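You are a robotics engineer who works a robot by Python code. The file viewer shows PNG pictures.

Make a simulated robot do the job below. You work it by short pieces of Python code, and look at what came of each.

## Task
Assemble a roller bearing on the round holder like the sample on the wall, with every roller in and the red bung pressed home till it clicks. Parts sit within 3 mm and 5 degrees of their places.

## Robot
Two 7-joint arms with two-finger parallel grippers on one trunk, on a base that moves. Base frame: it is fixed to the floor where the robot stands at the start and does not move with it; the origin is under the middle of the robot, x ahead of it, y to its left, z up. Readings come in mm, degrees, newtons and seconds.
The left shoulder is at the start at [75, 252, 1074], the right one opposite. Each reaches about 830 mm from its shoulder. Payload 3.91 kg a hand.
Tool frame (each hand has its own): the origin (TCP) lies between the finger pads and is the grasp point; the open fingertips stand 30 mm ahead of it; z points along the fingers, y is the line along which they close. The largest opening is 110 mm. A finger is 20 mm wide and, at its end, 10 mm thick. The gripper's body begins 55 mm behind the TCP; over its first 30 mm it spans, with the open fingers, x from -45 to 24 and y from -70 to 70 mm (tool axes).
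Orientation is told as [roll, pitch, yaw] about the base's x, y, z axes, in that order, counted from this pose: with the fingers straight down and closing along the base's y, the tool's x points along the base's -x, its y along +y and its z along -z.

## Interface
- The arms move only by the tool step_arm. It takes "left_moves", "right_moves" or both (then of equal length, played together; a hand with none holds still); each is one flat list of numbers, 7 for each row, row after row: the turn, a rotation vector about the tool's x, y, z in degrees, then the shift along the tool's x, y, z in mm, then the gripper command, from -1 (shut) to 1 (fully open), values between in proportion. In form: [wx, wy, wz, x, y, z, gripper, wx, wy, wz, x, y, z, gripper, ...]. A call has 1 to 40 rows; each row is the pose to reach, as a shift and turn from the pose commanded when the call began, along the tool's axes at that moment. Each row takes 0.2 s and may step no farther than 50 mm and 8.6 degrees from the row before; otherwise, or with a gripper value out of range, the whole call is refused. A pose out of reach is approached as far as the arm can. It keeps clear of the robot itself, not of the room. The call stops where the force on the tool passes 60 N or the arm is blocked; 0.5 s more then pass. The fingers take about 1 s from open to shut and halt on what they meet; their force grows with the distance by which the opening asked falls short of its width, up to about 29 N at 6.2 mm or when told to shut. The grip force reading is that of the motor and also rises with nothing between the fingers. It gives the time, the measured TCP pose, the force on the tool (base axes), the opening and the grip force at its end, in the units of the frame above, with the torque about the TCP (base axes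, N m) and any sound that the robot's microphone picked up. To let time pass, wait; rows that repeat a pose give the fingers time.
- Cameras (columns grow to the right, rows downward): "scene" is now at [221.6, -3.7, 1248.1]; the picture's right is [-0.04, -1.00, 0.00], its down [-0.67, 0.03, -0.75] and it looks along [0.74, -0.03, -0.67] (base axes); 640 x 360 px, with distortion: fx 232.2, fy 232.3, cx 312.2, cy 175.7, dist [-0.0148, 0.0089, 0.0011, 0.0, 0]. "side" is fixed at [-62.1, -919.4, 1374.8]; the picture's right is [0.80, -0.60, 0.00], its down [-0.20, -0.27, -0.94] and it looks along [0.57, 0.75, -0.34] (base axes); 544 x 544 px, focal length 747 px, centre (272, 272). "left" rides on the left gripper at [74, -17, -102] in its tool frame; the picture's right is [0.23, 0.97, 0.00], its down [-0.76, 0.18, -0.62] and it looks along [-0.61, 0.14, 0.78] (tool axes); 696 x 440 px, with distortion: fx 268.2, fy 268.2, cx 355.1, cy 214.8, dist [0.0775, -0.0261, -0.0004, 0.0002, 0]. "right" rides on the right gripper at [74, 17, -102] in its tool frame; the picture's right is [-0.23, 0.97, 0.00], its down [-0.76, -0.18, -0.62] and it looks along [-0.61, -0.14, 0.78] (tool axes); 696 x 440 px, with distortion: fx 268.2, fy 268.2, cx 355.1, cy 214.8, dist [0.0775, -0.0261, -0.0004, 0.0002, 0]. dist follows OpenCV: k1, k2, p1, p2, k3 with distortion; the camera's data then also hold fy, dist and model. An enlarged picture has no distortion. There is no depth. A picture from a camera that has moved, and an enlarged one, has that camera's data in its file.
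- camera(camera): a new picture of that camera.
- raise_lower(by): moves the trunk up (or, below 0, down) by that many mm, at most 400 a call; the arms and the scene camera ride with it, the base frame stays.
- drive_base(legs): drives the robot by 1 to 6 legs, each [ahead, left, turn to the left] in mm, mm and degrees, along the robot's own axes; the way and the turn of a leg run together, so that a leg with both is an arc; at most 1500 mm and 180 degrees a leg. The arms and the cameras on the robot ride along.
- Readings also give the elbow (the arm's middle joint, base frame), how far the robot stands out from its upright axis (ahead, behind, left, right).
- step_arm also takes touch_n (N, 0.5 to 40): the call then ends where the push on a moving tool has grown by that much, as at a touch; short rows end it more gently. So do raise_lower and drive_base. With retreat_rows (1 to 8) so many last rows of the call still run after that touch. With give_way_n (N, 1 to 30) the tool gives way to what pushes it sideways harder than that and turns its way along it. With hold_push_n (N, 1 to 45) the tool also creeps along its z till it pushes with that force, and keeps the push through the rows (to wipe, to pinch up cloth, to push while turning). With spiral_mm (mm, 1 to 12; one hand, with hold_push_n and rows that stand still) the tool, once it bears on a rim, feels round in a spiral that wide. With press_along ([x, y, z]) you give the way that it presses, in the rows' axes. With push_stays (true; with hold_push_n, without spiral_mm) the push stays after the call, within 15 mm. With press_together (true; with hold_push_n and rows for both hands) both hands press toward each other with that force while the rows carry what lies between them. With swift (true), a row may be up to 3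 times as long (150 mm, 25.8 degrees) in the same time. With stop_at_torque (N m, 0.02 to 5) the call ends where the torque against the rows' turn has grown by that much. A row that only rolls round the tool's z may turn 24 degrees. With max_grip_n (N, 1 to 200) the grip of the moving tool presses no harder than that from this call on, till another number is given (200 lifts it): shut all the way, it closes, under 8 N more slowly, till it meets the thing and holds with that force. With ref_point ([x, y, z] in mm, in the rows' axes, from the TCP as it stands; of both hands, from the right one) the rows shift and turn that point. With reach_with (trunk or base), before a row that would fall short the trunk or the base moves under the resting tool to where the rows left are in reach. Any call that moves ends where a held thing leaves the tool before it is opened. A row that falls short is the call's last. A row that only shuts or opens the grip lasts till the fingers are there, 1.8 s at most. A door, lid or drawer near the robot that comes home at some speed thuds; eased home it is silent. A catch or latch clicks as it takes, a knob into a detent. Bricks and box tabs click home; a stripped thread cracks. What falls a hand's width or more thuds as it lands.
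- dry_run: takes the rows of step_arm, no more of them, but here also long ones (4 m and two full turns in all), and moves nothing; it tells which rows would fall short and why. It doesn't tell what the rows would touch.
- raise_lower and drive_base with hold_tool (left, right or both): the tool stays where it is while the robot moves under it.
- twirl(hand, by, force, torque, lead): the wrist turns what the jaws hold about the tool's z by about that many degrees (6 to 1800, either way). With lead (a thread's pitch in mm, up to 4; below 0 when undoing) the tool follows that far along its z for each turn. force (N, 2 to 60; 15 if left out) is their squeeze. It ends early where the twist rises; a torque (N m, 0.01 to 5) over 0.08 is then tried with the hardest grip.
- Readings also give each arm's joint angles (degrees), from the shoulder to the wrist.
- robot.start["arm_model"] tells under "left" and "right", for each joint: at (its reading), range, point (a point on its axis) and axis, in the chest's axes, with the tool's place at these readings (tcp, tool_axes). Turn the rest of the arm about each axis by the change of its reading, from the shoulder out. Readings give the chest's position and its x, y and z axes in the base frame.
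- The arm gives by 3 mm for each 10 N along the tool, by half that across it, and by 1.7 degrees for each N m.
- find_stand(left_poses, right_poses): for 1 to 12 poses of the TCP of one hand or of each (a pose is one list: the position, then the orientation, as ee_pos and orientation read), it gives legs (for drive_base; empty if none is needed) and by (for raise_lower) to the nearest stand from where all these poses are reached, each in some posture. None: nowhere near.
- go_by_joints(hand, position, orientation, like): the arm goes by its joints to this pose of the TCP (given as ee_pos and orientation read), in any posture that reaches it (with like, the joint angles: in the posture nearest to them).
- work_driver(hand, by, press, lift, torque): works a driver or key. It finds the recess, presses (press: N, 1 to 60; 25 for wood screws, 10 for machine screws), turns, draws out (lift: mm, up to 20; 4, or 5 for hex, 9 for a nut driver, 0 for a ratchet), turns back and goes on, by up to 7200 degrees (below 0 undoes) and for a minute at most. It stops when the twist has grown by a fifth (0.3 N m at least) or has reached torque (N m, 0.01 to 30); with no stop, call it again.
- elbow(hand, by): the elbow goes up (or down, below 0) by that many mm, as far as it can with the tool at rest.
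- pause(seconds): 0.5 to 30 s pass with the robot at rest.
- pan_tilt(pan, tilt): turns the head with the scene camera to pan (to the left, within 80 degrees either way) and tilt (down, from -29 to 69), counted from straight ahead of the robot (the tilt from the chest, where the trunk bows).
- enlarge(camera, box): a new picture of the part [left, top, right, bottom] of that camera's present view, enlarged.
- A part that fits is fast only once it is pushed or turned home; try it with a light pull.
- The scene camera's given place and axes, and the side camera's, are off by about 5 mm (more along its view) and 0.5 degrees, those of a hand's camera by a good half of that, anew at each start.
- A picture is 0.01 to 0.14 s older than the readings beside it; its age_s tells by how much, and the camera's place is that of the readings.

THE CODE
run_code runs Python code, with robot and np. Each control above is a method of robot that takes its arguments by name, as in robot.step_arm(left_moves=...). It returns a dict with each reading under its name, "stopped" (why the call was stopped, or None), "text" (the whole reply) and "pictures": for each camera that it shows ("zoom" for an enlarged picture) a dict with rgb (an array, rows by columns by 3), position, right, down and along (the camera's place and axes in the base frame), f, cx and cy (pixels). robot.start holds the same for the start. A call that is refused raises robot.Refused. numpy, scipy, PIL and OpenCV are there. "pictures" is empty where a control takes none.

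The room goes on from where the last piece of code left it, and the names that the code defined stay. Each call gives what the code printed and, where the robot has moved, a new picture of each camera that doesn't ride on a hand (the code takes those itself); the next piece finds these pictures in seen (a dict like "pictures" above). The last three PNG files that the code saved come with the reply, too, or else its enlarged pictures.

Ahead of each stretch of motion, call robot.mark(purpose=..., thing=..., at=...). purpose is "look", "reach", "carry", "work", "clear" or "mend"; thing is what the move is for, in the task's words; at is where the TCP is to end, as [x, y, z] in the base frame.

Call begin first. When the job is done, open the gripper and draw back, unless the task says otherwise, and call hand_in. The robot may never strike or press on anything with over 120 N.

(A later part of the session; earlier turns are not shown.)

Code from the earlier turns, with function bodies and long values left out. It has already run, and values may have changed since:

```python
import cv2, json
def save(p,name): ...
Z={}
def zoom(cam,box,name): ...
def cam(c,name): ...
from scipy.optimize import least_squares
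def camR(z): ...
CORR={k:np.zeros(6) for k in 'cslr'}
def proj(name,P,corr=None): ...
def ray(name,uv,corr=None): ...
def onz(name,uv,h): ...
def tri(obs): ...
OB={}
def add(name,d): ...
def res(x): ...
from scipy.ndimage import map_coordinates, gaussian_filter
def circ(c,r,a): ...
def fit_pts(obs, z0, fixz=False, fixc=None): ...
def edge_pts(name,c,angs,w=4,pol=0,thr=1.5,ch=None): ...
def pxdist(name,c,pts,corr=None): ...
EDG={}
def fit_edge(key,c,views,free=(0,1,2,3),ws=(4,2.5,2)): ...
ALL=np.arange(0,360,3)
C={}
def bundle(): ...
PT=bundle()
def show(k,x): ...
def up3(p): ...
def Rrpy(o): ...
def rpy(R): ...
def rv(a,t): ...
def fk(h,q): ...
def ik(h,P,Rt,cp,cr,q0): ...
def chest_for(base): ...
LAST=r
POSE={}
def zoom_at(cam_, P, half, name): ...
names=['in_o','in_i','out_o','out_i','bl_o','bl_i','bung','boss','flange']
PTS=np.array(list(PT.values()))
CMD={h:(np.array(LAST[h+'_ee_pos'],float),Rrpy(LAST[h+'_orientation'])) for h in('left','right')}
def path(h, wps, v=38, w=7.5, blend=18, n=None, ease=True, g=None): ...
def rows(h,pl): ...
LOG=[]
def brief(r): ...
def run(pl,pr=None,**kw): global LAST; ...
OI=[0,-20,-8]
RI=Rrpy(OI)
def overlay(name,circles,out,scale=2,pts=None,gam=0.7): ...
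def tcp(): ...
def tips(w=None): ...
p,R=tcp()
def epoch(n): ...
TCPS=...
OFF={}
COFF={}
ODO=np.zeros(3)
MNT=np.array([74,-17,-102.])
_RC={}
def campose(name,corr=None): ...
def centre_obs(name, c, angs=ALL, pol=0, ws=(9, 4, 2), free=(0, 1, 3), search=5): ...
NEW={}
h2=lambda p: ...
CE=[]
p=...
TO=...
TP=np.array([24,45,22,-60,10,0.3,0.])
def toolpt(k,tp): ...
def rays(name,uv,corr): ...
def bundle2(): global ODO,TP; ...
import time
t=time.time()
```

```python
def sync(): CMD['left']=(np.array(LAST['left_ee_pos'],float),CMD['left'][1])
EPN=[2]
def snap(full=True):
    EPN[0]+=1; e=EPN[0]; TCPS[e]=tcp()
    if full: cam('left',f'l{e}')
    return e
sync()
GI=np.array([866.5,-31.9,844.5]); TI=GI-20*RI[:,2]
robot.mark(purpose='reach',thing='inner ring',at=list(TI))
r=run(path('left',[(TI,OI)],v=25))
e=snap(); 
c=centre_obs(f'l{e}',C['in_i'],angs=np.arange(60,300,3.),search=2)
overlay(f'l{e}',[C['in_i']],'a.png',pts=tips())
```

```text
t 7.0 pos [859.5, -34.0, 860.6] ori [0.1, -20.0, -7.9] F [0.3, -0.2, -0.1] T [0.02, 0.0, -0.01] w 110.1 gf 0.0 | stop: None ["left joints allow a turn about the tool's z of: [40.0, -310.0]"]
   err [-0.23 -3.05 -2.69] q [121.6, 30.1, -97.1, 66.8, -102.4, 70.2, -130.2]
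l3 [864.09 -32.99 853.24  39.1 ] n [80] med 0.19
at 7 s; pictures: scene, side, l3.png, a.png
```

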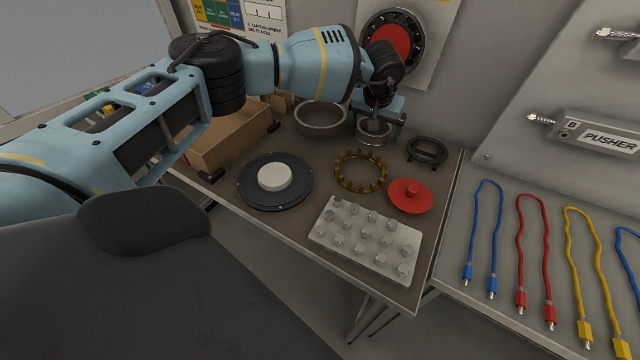

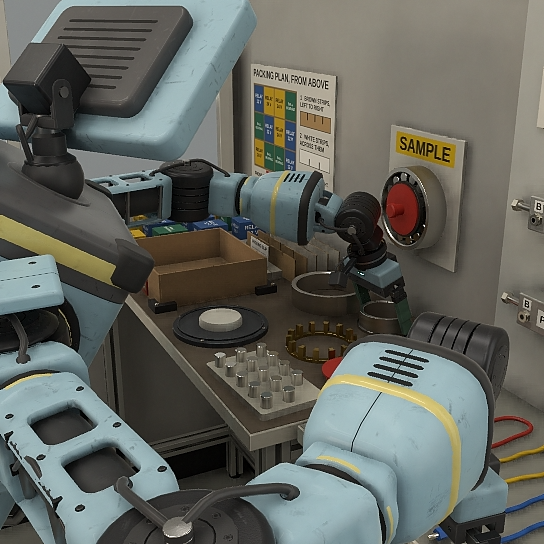

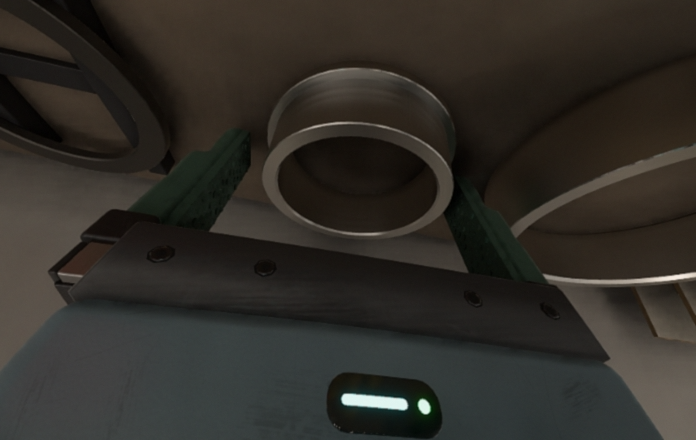

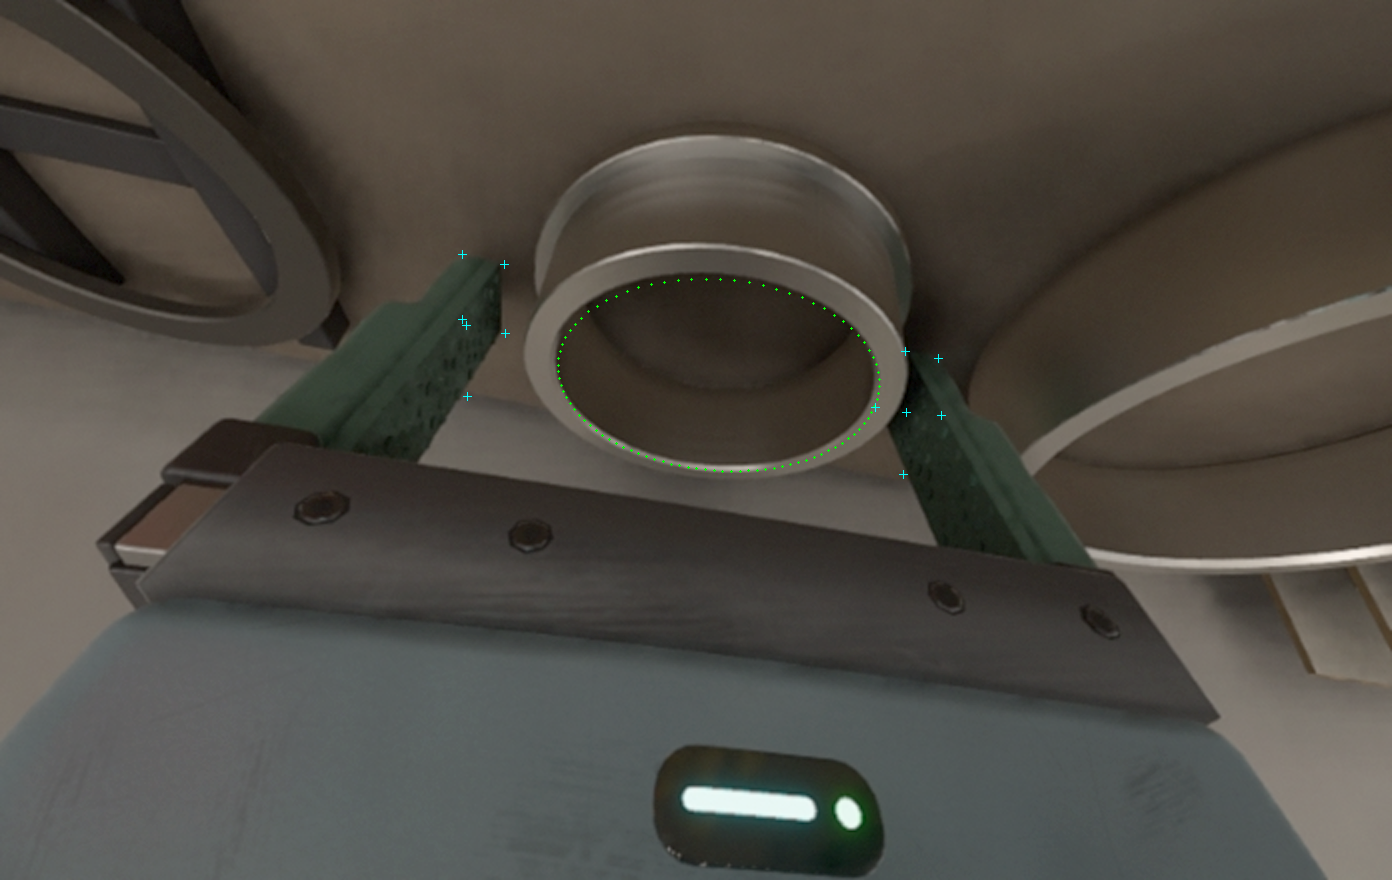

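```python
zoom_at('left',[866,-32,850],135,'l3_in')
rel={}
for n in('l2_in','l3_in'):
    c0=C['in_i'].copy()
    c=centre_obs(n,c0,angs=np.arange(60,300,3.),search=3)
    p,_=campose(n); k=39.88/c[3]; c=np.r_[p+(c[:3]-p)*k,39.88]
    c=fit_edge('t',c,[(n,ALL,1)],free=(0,1,2))
    rel[n]=c[:3]-TCPS[epoch(n)][0]-OFF.get(epoch(n),0); print(n,rel[n]); overlay(n,[c],n+'_o.png')
print('moved',rel['l2_in']-rel['l3_in'],'commanded',TI-TCPS[2][0],'read',TCPS[3][0]-TCPS[2][0],'campos',Z['l3']['position']-Z['l2']['position'])
for e,r in((2,LOG[0][1]),(3,LOG[1][1])):
    p,R,_=fk('left',r['left_joint angles']); print(np.array([169,-72.9,1084.5])+np.array(r['chest axes']).T@p, r['chest position'])
```

```text
l3_in 2.64 times; it has an f, cx and cy of its own {'f': 707.3, 'cx': 589.6, 'cy': 413.6} (441, 696, 3)
l2_in [866.87 -31.73 853.24  39.88] n [73] med 0.32
t [866.61 -31.67 853.67  39.88] n [113] med 0.31
l2_in [ 33.55  -4.66 -75.58]
l3_in [864.43 -32.83 853.24  39.25] n [39] med 0.18
t [866.03 -32.7  852.15  39.88] n [48] med 0.13
l3_in [ 6.53  1.3  -8.45]
moved [ 27.01  -5.96 -67.13] commanded [ 26.83  -4.15 -65.31] read [ 26.6  -7.2 -68. ] campos [ 26.4  -6.6 -68.4]
[833.65 -27.48 927.05] [168.8, -72.7, 1084.8]
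[860.45 -33.8  859.58] [168.9, -72.8, 1084.7]
at 7 s; pictures: l3_in.png, l2_in_o.png, l3_in_o.png
```

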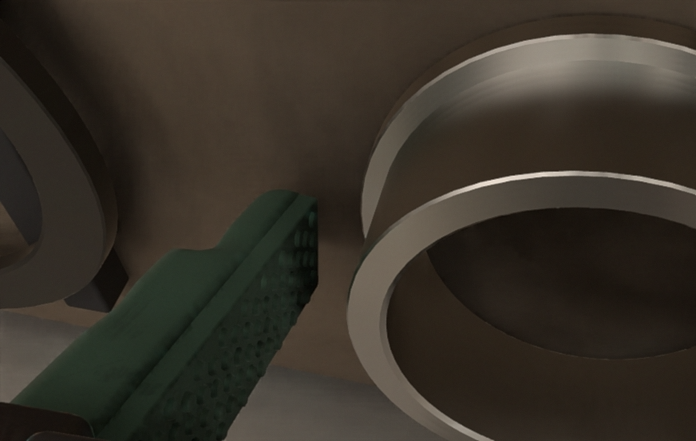

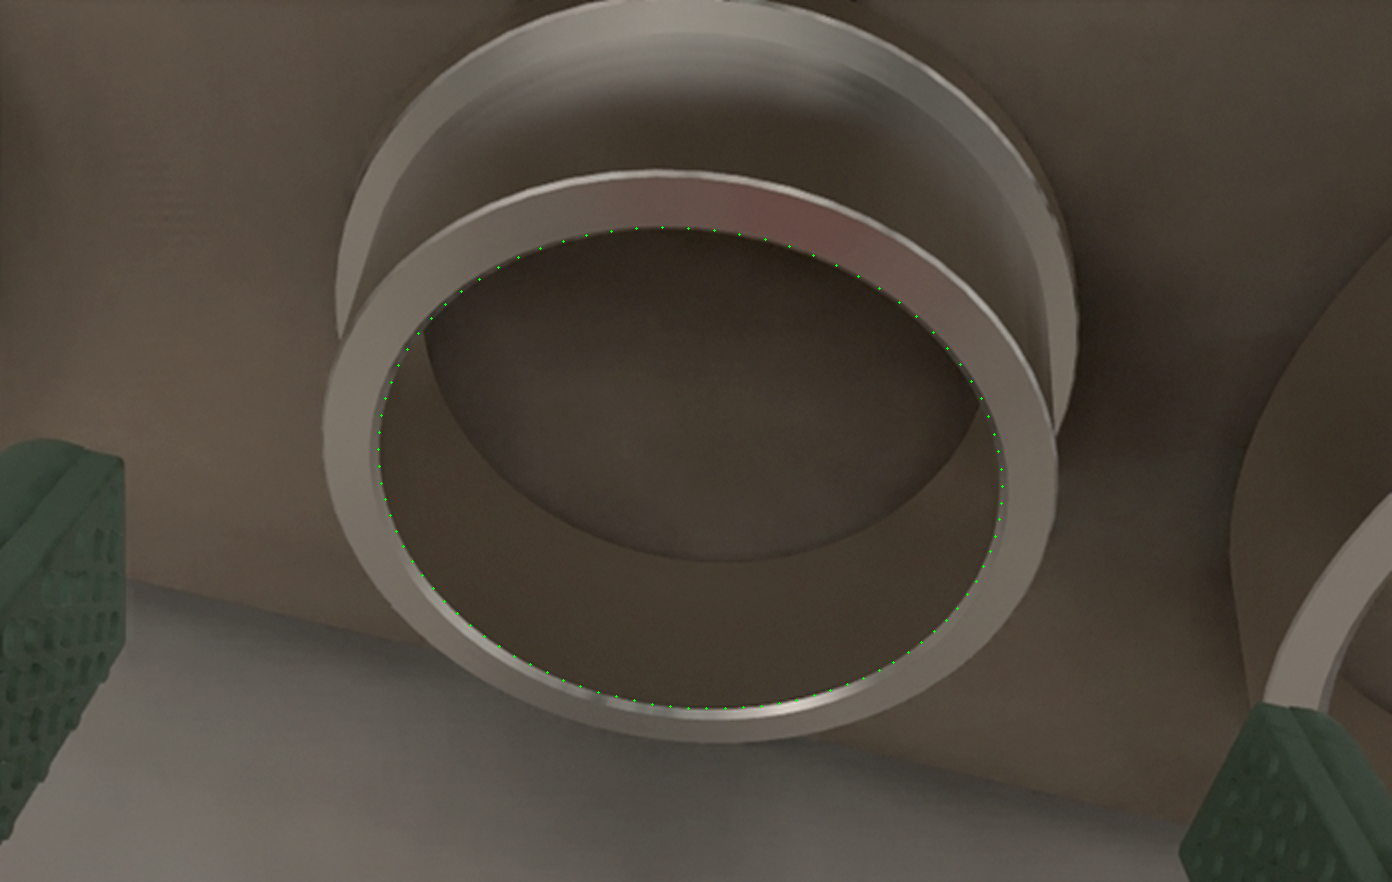

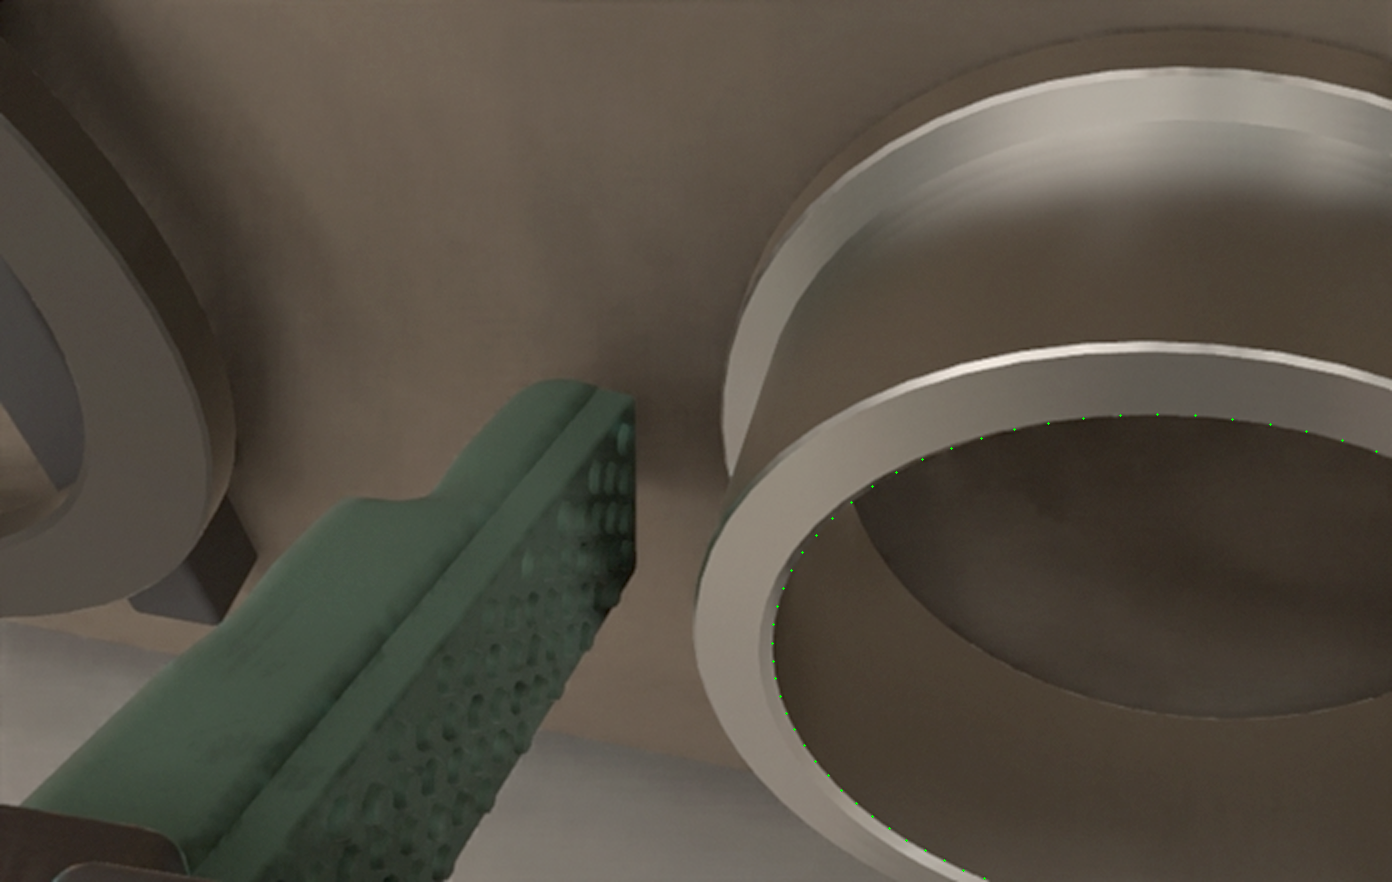

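```python
def zoom_at(cam_,P,half,name,quiet=True):
    fn=f'{name[0]}{epoch(name)}_full'
    if fn not in Z: Z[fn]=robot.camera(camera=cam_)['pictures'][cam_]
    u,v=proj(fn,P)[0]; H,W=Z[fn]['rgb'].shape[:2]
    hh=half*H/W; u=np.clip(u,half,W-half); v=np.clip(v,hh,H-hh)
    Z[name]=robot.enlarge(camera=cam_,box=[int(u-half),int(v-hh),int(u+half),int(v+hh)])['pictures']['zoom']; return Z[name]
CMD['left']=(np.array([859.7,-33.1,861.3]),RI)
T=CMD['left'][0]+2.2*RI[:,1]
r=run([(T,RI,100),(T,RI,0)])
```

```text
t 8.1 pos [859.0, -30.9, 860.6] ori [0.1, -19.9, -8.0] F [0.0, -0.4, 0.2] T [0.07, -0.15, -0.06] w 93.9 gf 29.6 | stop: None ["left joints allow a turn about the tool's z of: [40.0, -310.0]"]
   err [-1.01  0.02 -0.7 ] q [121.6, 30.5, -97.0, 67.1, -102.4, 70.2, -130.4]
at 8 s; pictures: scene, side
```

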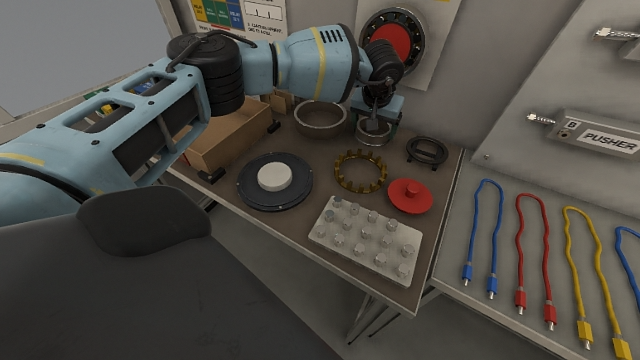

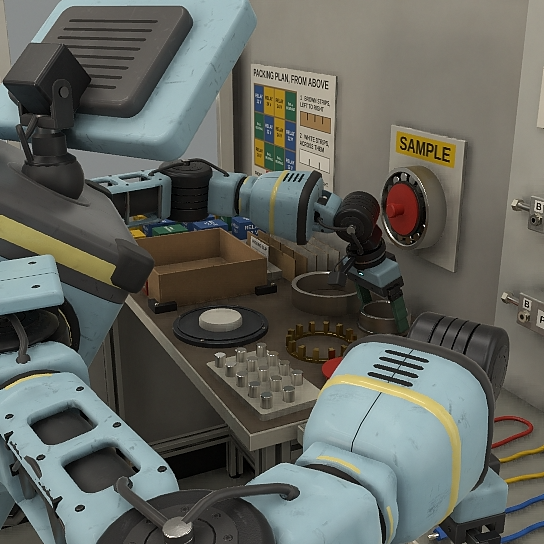

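```python
e=snap(); 
HC=np.array([620.8,144.0])
T0=CMD['left'][0].copy(); offI=np.array([866.5,-31.9])-T0[:2]
H=np.r_[HC-offI,T0[2]+32]
pl=path('left',[(T0+[-12,2,52],RI),(np.r_[(T0[:2]+H[:2])/2+[-10,-15],T0[2]+62],RI),(H+[8,-6,22],RI),(H,RI)],v=34)
print(robot.dry_run(left_moves=rows('left',pl))['text'])
robot.mark(purpose='carry',thing='inner ring',at=list(H-[0,0,22]))
r=run(pl)
e=snap(); p,R=tcp()
zoom_at('side',np.r_[HC,860],55,f's{e}_h'); zoom_at('scene',np.r_[HC,860],58,f'c{e}_h'); zoom_at('left',np.r_[HC,865],170,f'l{e}_h')
ring=np.r_[p[:2]+offI,853.24+p[2]-T0[2],39.88]
for n,o in zip('scl','abc'): overlay(f'{n}{e}_h',[C['boss'],ring],o+'.png')
```

```text
every row is in reach
t 10.9 pos [615.1, 144.5, 892.8] ori [0.1, -19.9, -8.0] F [-0.6, 0.2, -5.6] T [0.01, 0.02, -0.01] w 93.9 gf 29.1 | stop: None ["left joints allow a turn about the tool's z of: [60.0, -280.0]"]
   err [ 0.79 -0.48 -0.5 ] q [125.8, 79.7, -96.0, 137.4, -109.3, 81.0, -110.9]
at 11 s; pictures: scene, side, a.png, b.png, c.png
```

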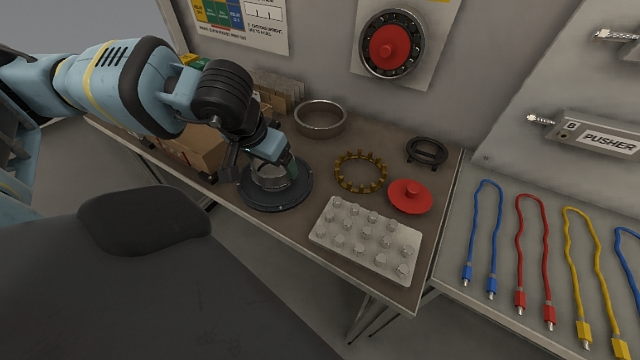

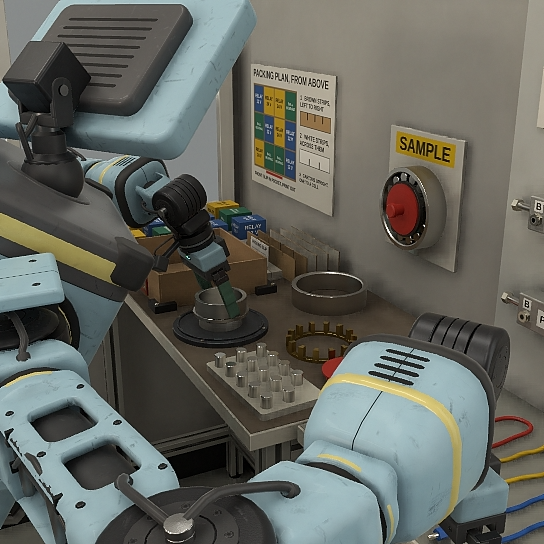

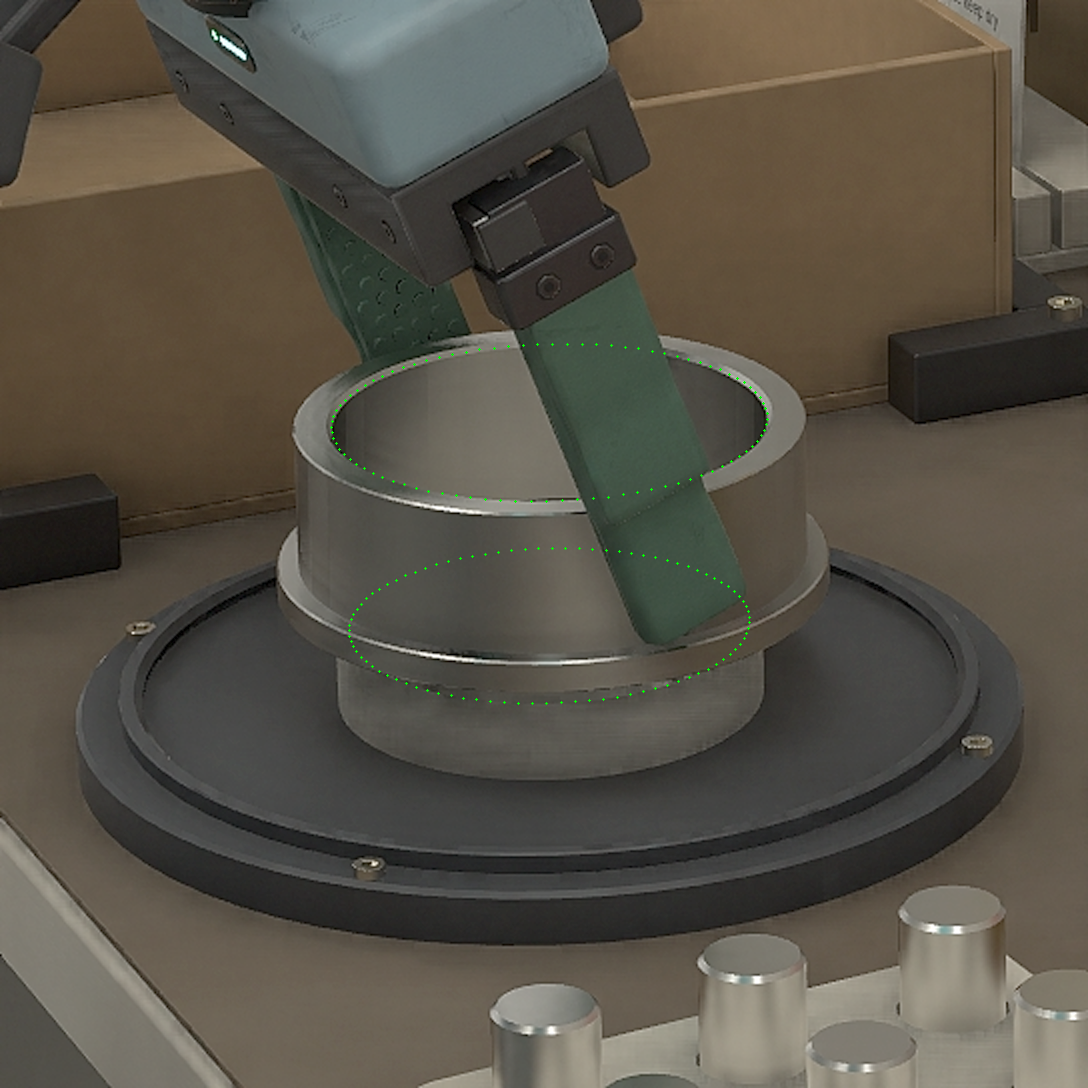

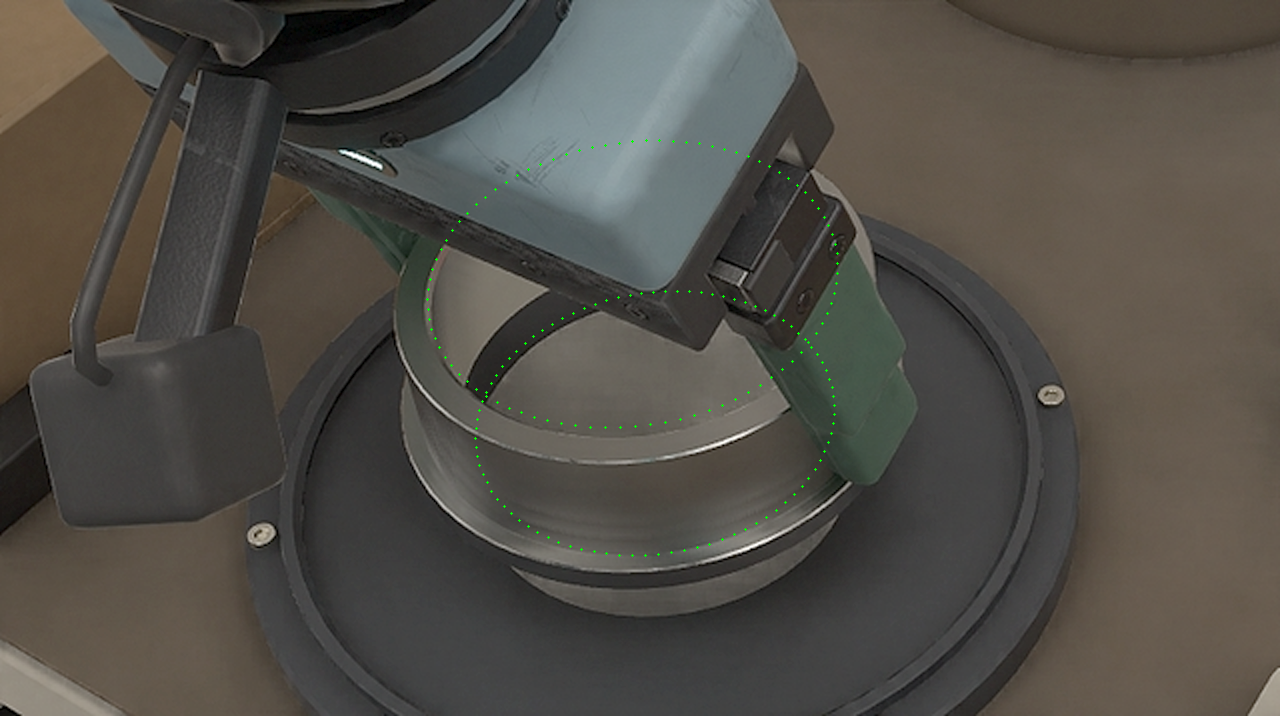

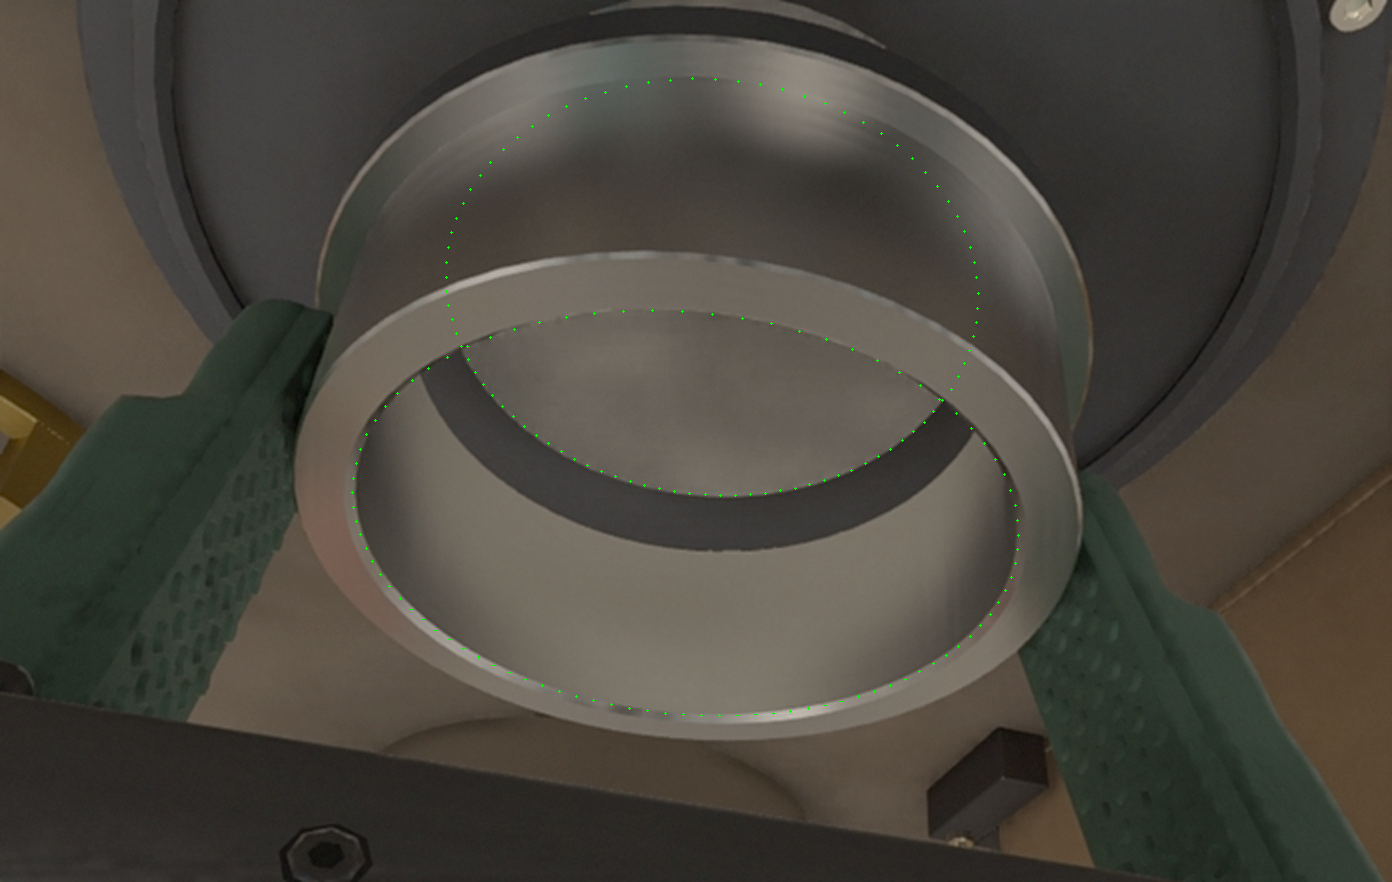

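```python
H=CMD['left'][0]+[-0.5,0.3,0]
r=run([(H+[0,0,-8],RI,0),(H+[0,0,-16],RI,0),(H+[0,0,-21],RI,0),(H+[0,0,-23.5],RI,0)],touch_n=7)
```

```text
t 12.8 pos [614.6, 145.9, 871.3] ori [0.2, -19.9, -8.0] F [0.3, 0.0, -2.9] T [-0.01, -0.14, 0.0] w 93.9 gf 29.2 | stop: stopped in row 4 (left hand): the force on the tool changed by as much as was asked; the commanded pose now lies on the row's line, as far along as the tool got ["left joints allow a turn about the tool's z of: [60.0, -280.0]", "stopped in row 4 (left hand): the force on the tool changed by as much as was asked; the commanded pose now lies on the row's line, as far along as the tool got"]
   err [0.79 0.62 1.5 ] q [122.7, 79.6, -97.5, 137.3, -113.3, 78.5, -109.8]
at 13 s; pictures: scene, side
```

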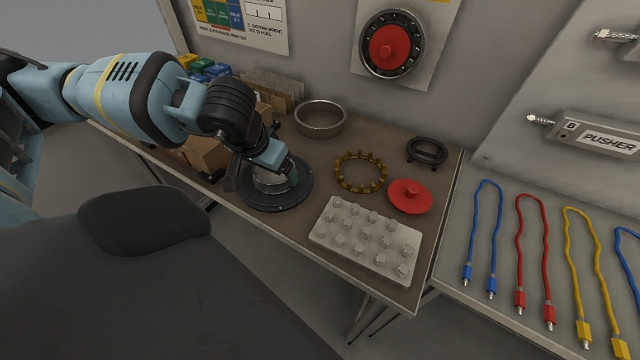

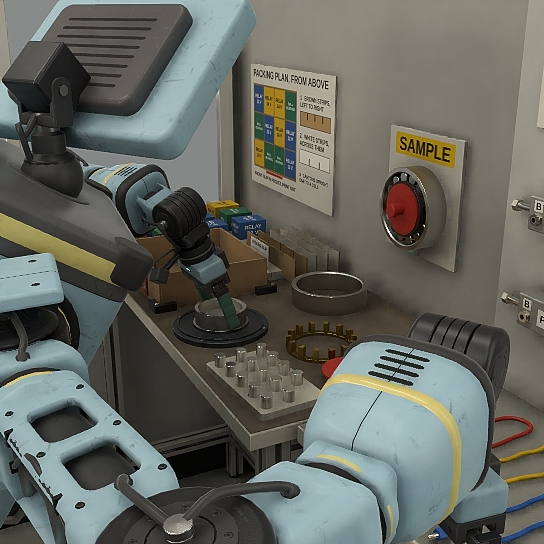

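```python
e=snap(); p,R=tcp()
zoom_at('side',[864,122,842],46,f's{e}_out'); zoom_at('scene',[864,122,842],54,f'c{e}_out'); zoom_at('side',[712,-33,835],46,f's{e}_cage')
so,co=f's{e}_out',f'c{e}_out'
c=C['out_i']
C['out_o']=fit_edge('out_o',[c[0],c[1],860,75],[(so,ALL),(co,ALL)])
fit_edge('chamf_low',[c[0],c[1],858,65.2],[(so,np.arange(-20,120,2),1),(co,np.arange(-50,100,2),1)],free=(2,3))
fit_edge('chamf_up',[c[0],c[1],860.3,67],[(so,np.arange(170,290,2),1),(co,np.arange(140,270,2),1)],free=(2,3))
a=fit_edge('bot_in',[c[0],c[1],822,65.2],[(so,np.arange(20,80,1),1),(co,np.arange(-25,70,1),1)],free=(2,),ws=(6,3))
b=fit_edge('bot_out',[c[0],c[1],821,75],[(so,np.arange(170,290,2)),(co,np.arange(150,260,2))],free=(2,),ws=(5,3))
overlay(so,[],'a.png',gam=.6); overlay(co,[],'b.png',gam=.6)
W=np.array([PT[f'p{i}'] for i in range(14)]); cc=W.mean(0); ang=(np.degrees(np.arctan2(W[:,1]-cc[1],W[:,0]-cc[0])))%(360/14); print(cc,np.linalg.norm(W-cc,axis=1).mean(),ang.mean())
def rect(name,c,half,res=10,gam=.6):
    g=np.arange(-half,half,1/res); X,Y=np.meshgrid(-g,-g,indexing='ij')
    uv=proj(name,np.c_[X.ravel()+c[0],Y.ravel()+c[1],np.full(X.size,c[2])]).reshape(len(g),len(g),2).astype(np.float32)
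    return (255*(cv2.remap(Z[name]['rgb'],uv[...,0],uv[...,1],cv2.INTER_CUBIC)/255.)**gam).astype(np.uint8)
save(rect('l1_cage',cc,66,8),'c.png')
```

```text
out_o [860.85 120.76 860.76  74.31] n [60, 120] med 0.36
chamf_low [863.74 121.97 859.48  63.04] n [65, 75] med 0.81
chamf_up [863.74 121.97 860.9   68.86] n [59, 65] med 0.59
bot_in [863.74 121.97 822.64  65.2 ] n [42, 95] med 0.27
bot_out [863.74 121.97 821.03  75.  ] n [53, 55] med 1.24
[712.38 -32.96 844.49] 56.66144450550179 15.128588218478159
at 13 s; pictures: a.png, b.png, c.png
```

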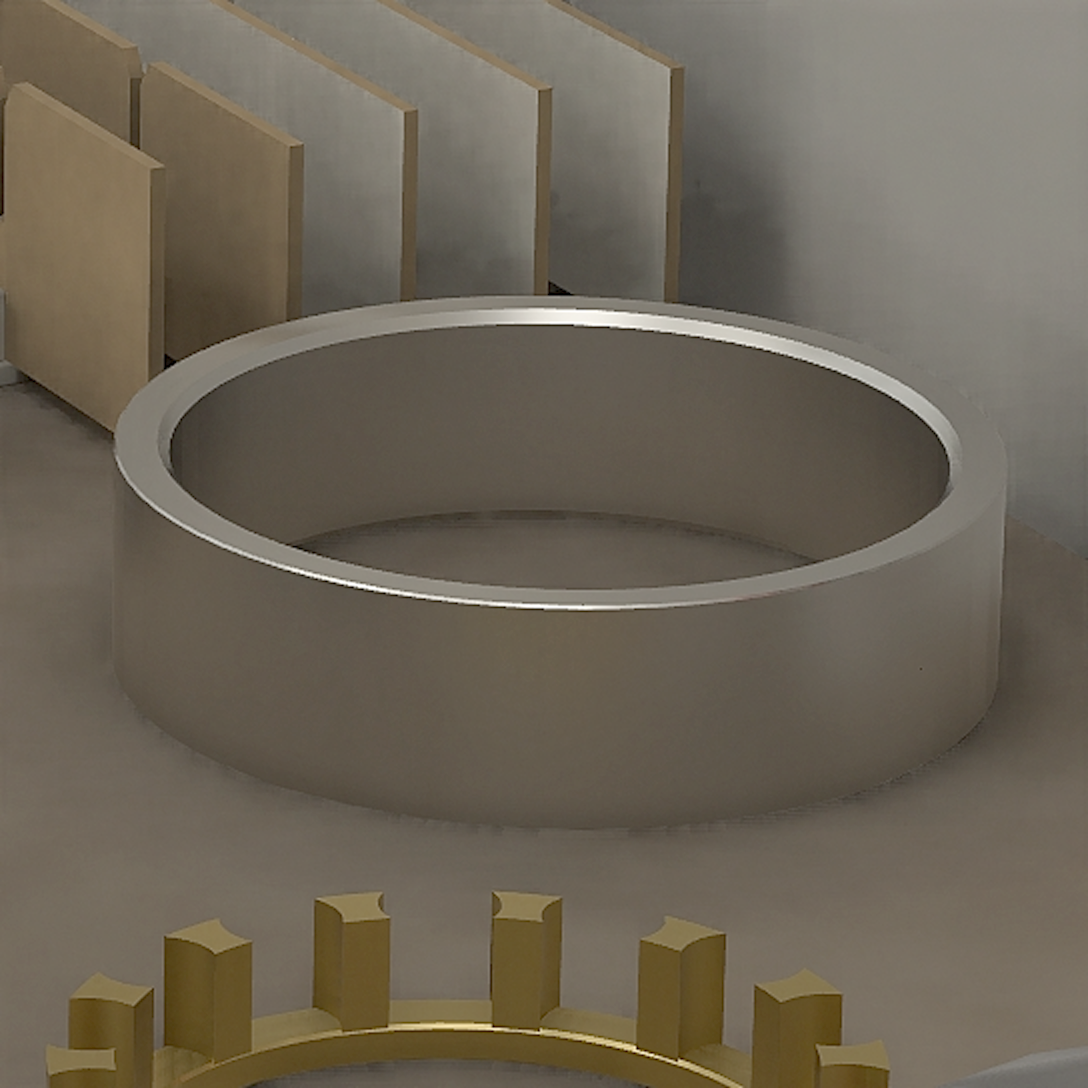

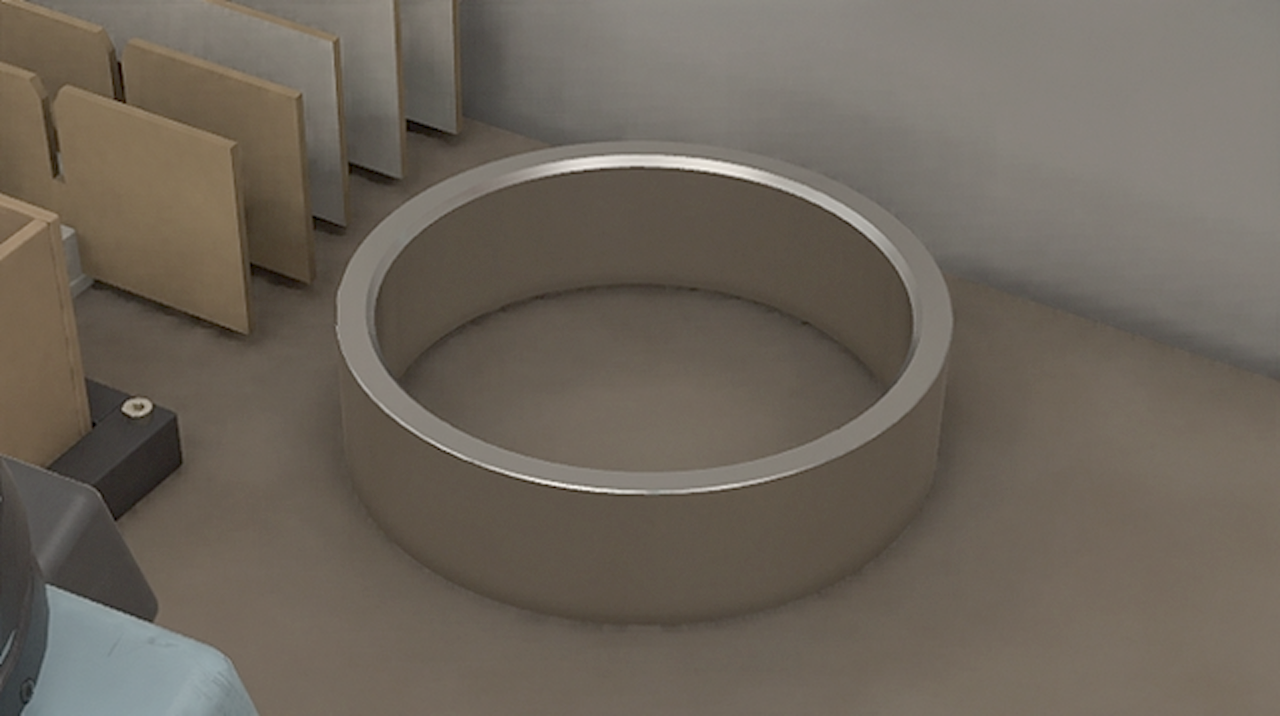

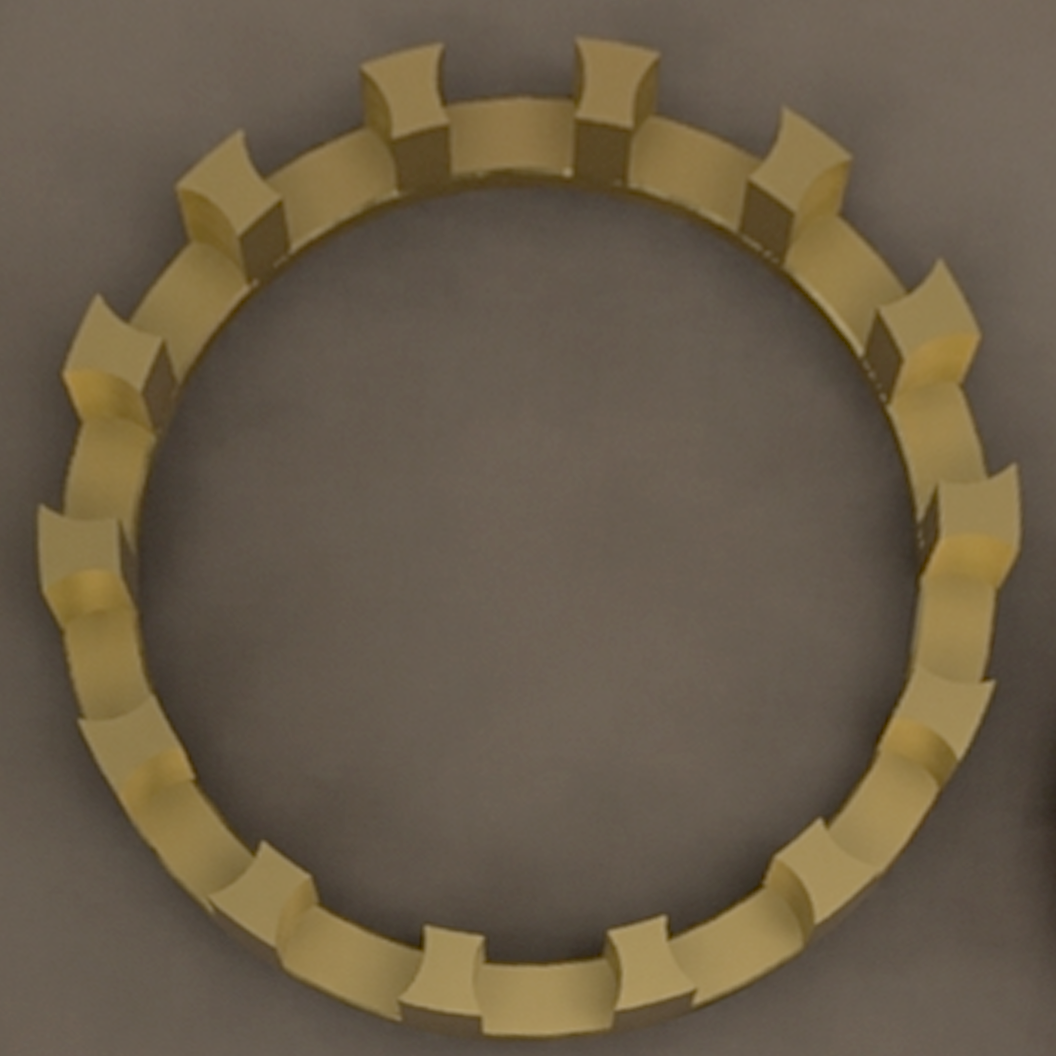

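```python
for n in ('c1_cage','c2_hand',co): print(n,Z[n]['position'],Z[n]['along'].round(4).tolist())
print(LAST['chest position'],LAST['robot x, y, heading'])
for n in (so,co,'c1_rings','s_rings','l1_out'): centre_obs(n,C['out_i'])
overlay(so,[C['out_i']],'a.png',pts=W); overlay(co,[C['out_i']],'b.png',pts=W)
```

```text
c1_cage [ 318.   -67.5 1239.1] [0.6278, 0.2326, -0.7428]
c2_hand [ 317.8  -67.3 1239.6] [0.6278, 0.2326, -0.7428]
c6_out [ 317.5  -67.2 1241.4] [0.6276, 0.2326, -0.7429]
[167.4, -71.2, 1085.9] [112.5, -54.2, -17.6]
s6_out [864.07 121.27 858.94  65.05] n [116] med 0.34
c6_out [861.29 120.87 858.94  64.96] n [114] med 0.09
c1_rings [863.91 122.07 858.94  65.33] n [114] med 0.1
s_rings [865.47 120.56 858.94  63.65] n [57] med 0.23
l1_out [863.54 121.65 858.94  65.6 ] n [96] med 0.5
at 13 s; pictures: a.png, b.png
```

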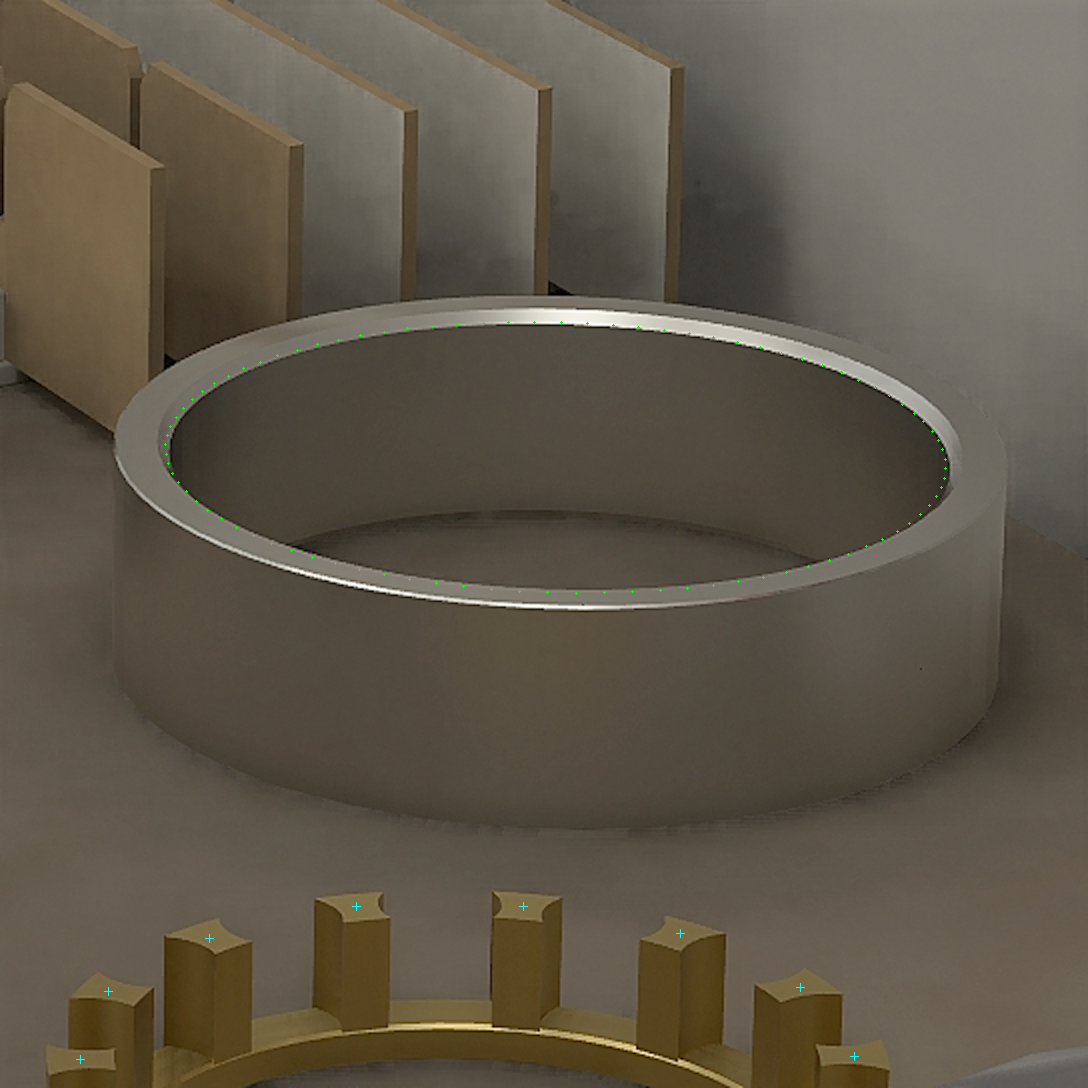

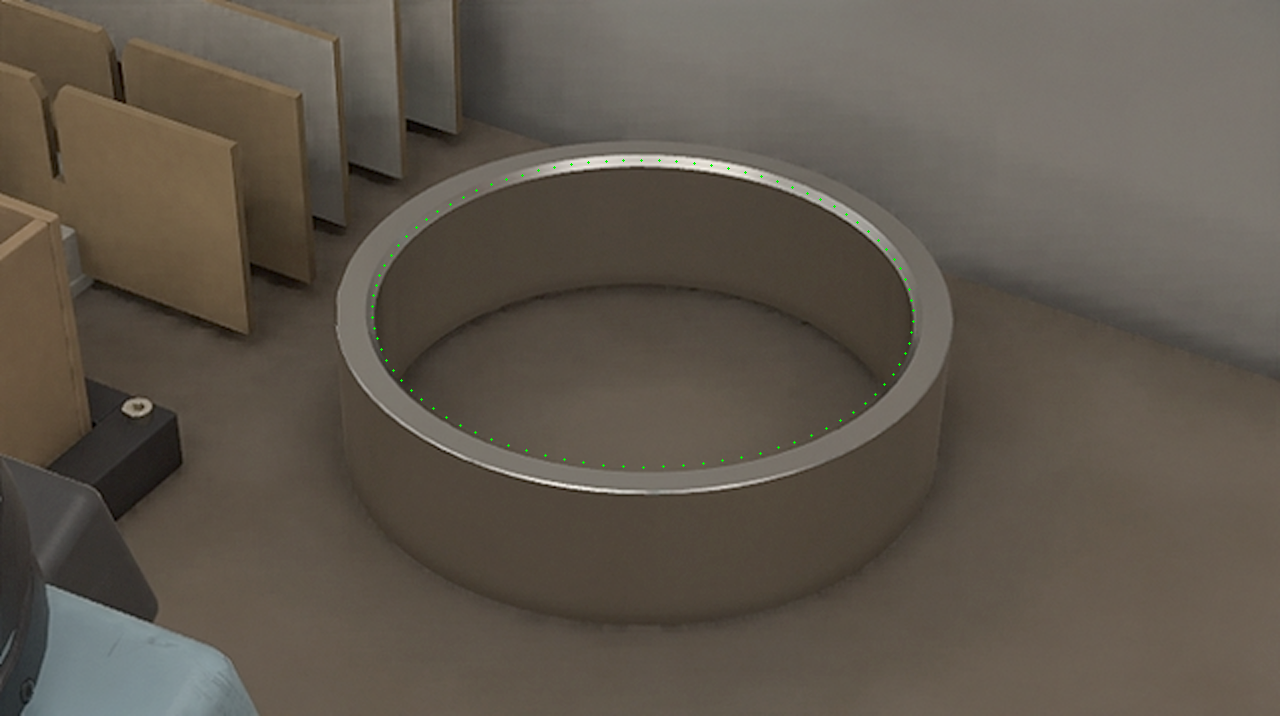

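```python
def campose(name,corr=None):
    z=Z[name]; cr=corr or dict(CORR,off=OFF,coff=COFF,odo=ODO); c=cr[name[0]]; e=epoch(name)
    if id(z) not in _RC or _RC[id(z)][0] is not z: _RC[id(z)]=(z,camR(z))
    R=_RC[id(z)][1]; p=np.array(z['position'],float)
    if name[0]=='l': p=TCPS[e][0]+TCPS[e][1]@MNT+cr['off'].get(e,0)
    if name[0]=='c': p=(p if e not in(1,2) else np.array(Z['c1_cage']['position']))+cr['coff'].get(e,0)
    if name[0]=='s': p=np.array(Z['s_tray']['position'],float)
    p=p+R.T@c[:3]; th=np.linalg.norm(c[3:])
    if th>0: R=rv(c[3:],np.radians(th))@R
    if e==0 and name[0]!='s':
        o=cr['odo']; Rz=rv(np.array([0,0,1.]),np.radians(o[2])); p=Rz@p+[o[0],o[1],0]; R=R@Rz.T
    return p,R
CMD['left']=(np.r_[H[:2],871.3],RI); T0=CMD['left'][0]
robot.mark(purpose='clear',thing='inner ring',at=list(T0))
r=run([(T0,RI,110)])
YC=-10.6; OC=[0,0,YC]; u=np.array([np.cos(np.radians(YC)),np.sin(np.radians(YC))])
TC=np.r_[cc[:2]+33*u,858.5]
robot.mark(purpose='reach',thing='cage',at=list(TC))
r=run(path('left',[(T0+[0,0,50],RI),(TC+[-10,14,58],OC),(TC+[0,0,24],OC)],v=36))
e=snap(); p,R=tcp()
def cage_corners(c,a0,z):
    o=[]
    for k in range(14):
        for rr,da in((61.3,-4.9),(61.3,4.9),(51.4,3.85),(51.4,-3.85)):
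            a=np.radians(a0+k*360/14+da); o.append([c[0]+rr*np.cos(a),c[1]+rr*np.sin(a),z])
    return np.array(o)
overlay(f'l{e}',[],'a.png',pts=np.vstack([cage_corners(cc,15.13,cc[2])]))
zoom_at('side',np.r_[HC,845],55,f's{e}_h'); zoom_at('scene',np.r_[HC,845],58,f'c{e}_h')
for n in 'sc': c=centre_obs(f'{n}{e}_h',np.r_[HC,863.3,39.88],search=2)
overlay(f's{e}_h',[c],'b.png')
```

```text
t 13.4 pos [612.8, 146.5, 870.1] ori [0.2, -19.9, -8.0] F [0.1, -0.6, 0.2] T [0.0, -0.04, 0.03] w 109.8 gf 0.0 | stop: None ["left joints allow a turn about the tool's z of: [60.0, -280.0]"]
   err [-1.01  1.22 -1.2 ] q [122.6, 79.8, -97.4, 137.3, -113.3, 78.5, -110.0]
t 15.9 pos [744.3, -40.2, 881.3] ori [-0.2, 0.1, -10.4] F [0.6, 0.4, 0.7] T [0.0, 0.02, 0.0] w 109.8 gf 0.1 | stop: None ["left joints allow a turn about the tool's z of: [40.0, -300.0]"]
   err [-0.52 -1.17 -1.2 ] q [123.1, 34.1, -92.6, 81.9, -88.4, 88.2, -125.0]
s7_h [621.38 144.12 863.3   40.95] n [115] med 0.13
c7_h [620.27 143.43 863.3   39.93] n [113] med 0.18
at 16 s; pictures: scene, side, l7.png, a.png, b.png
```

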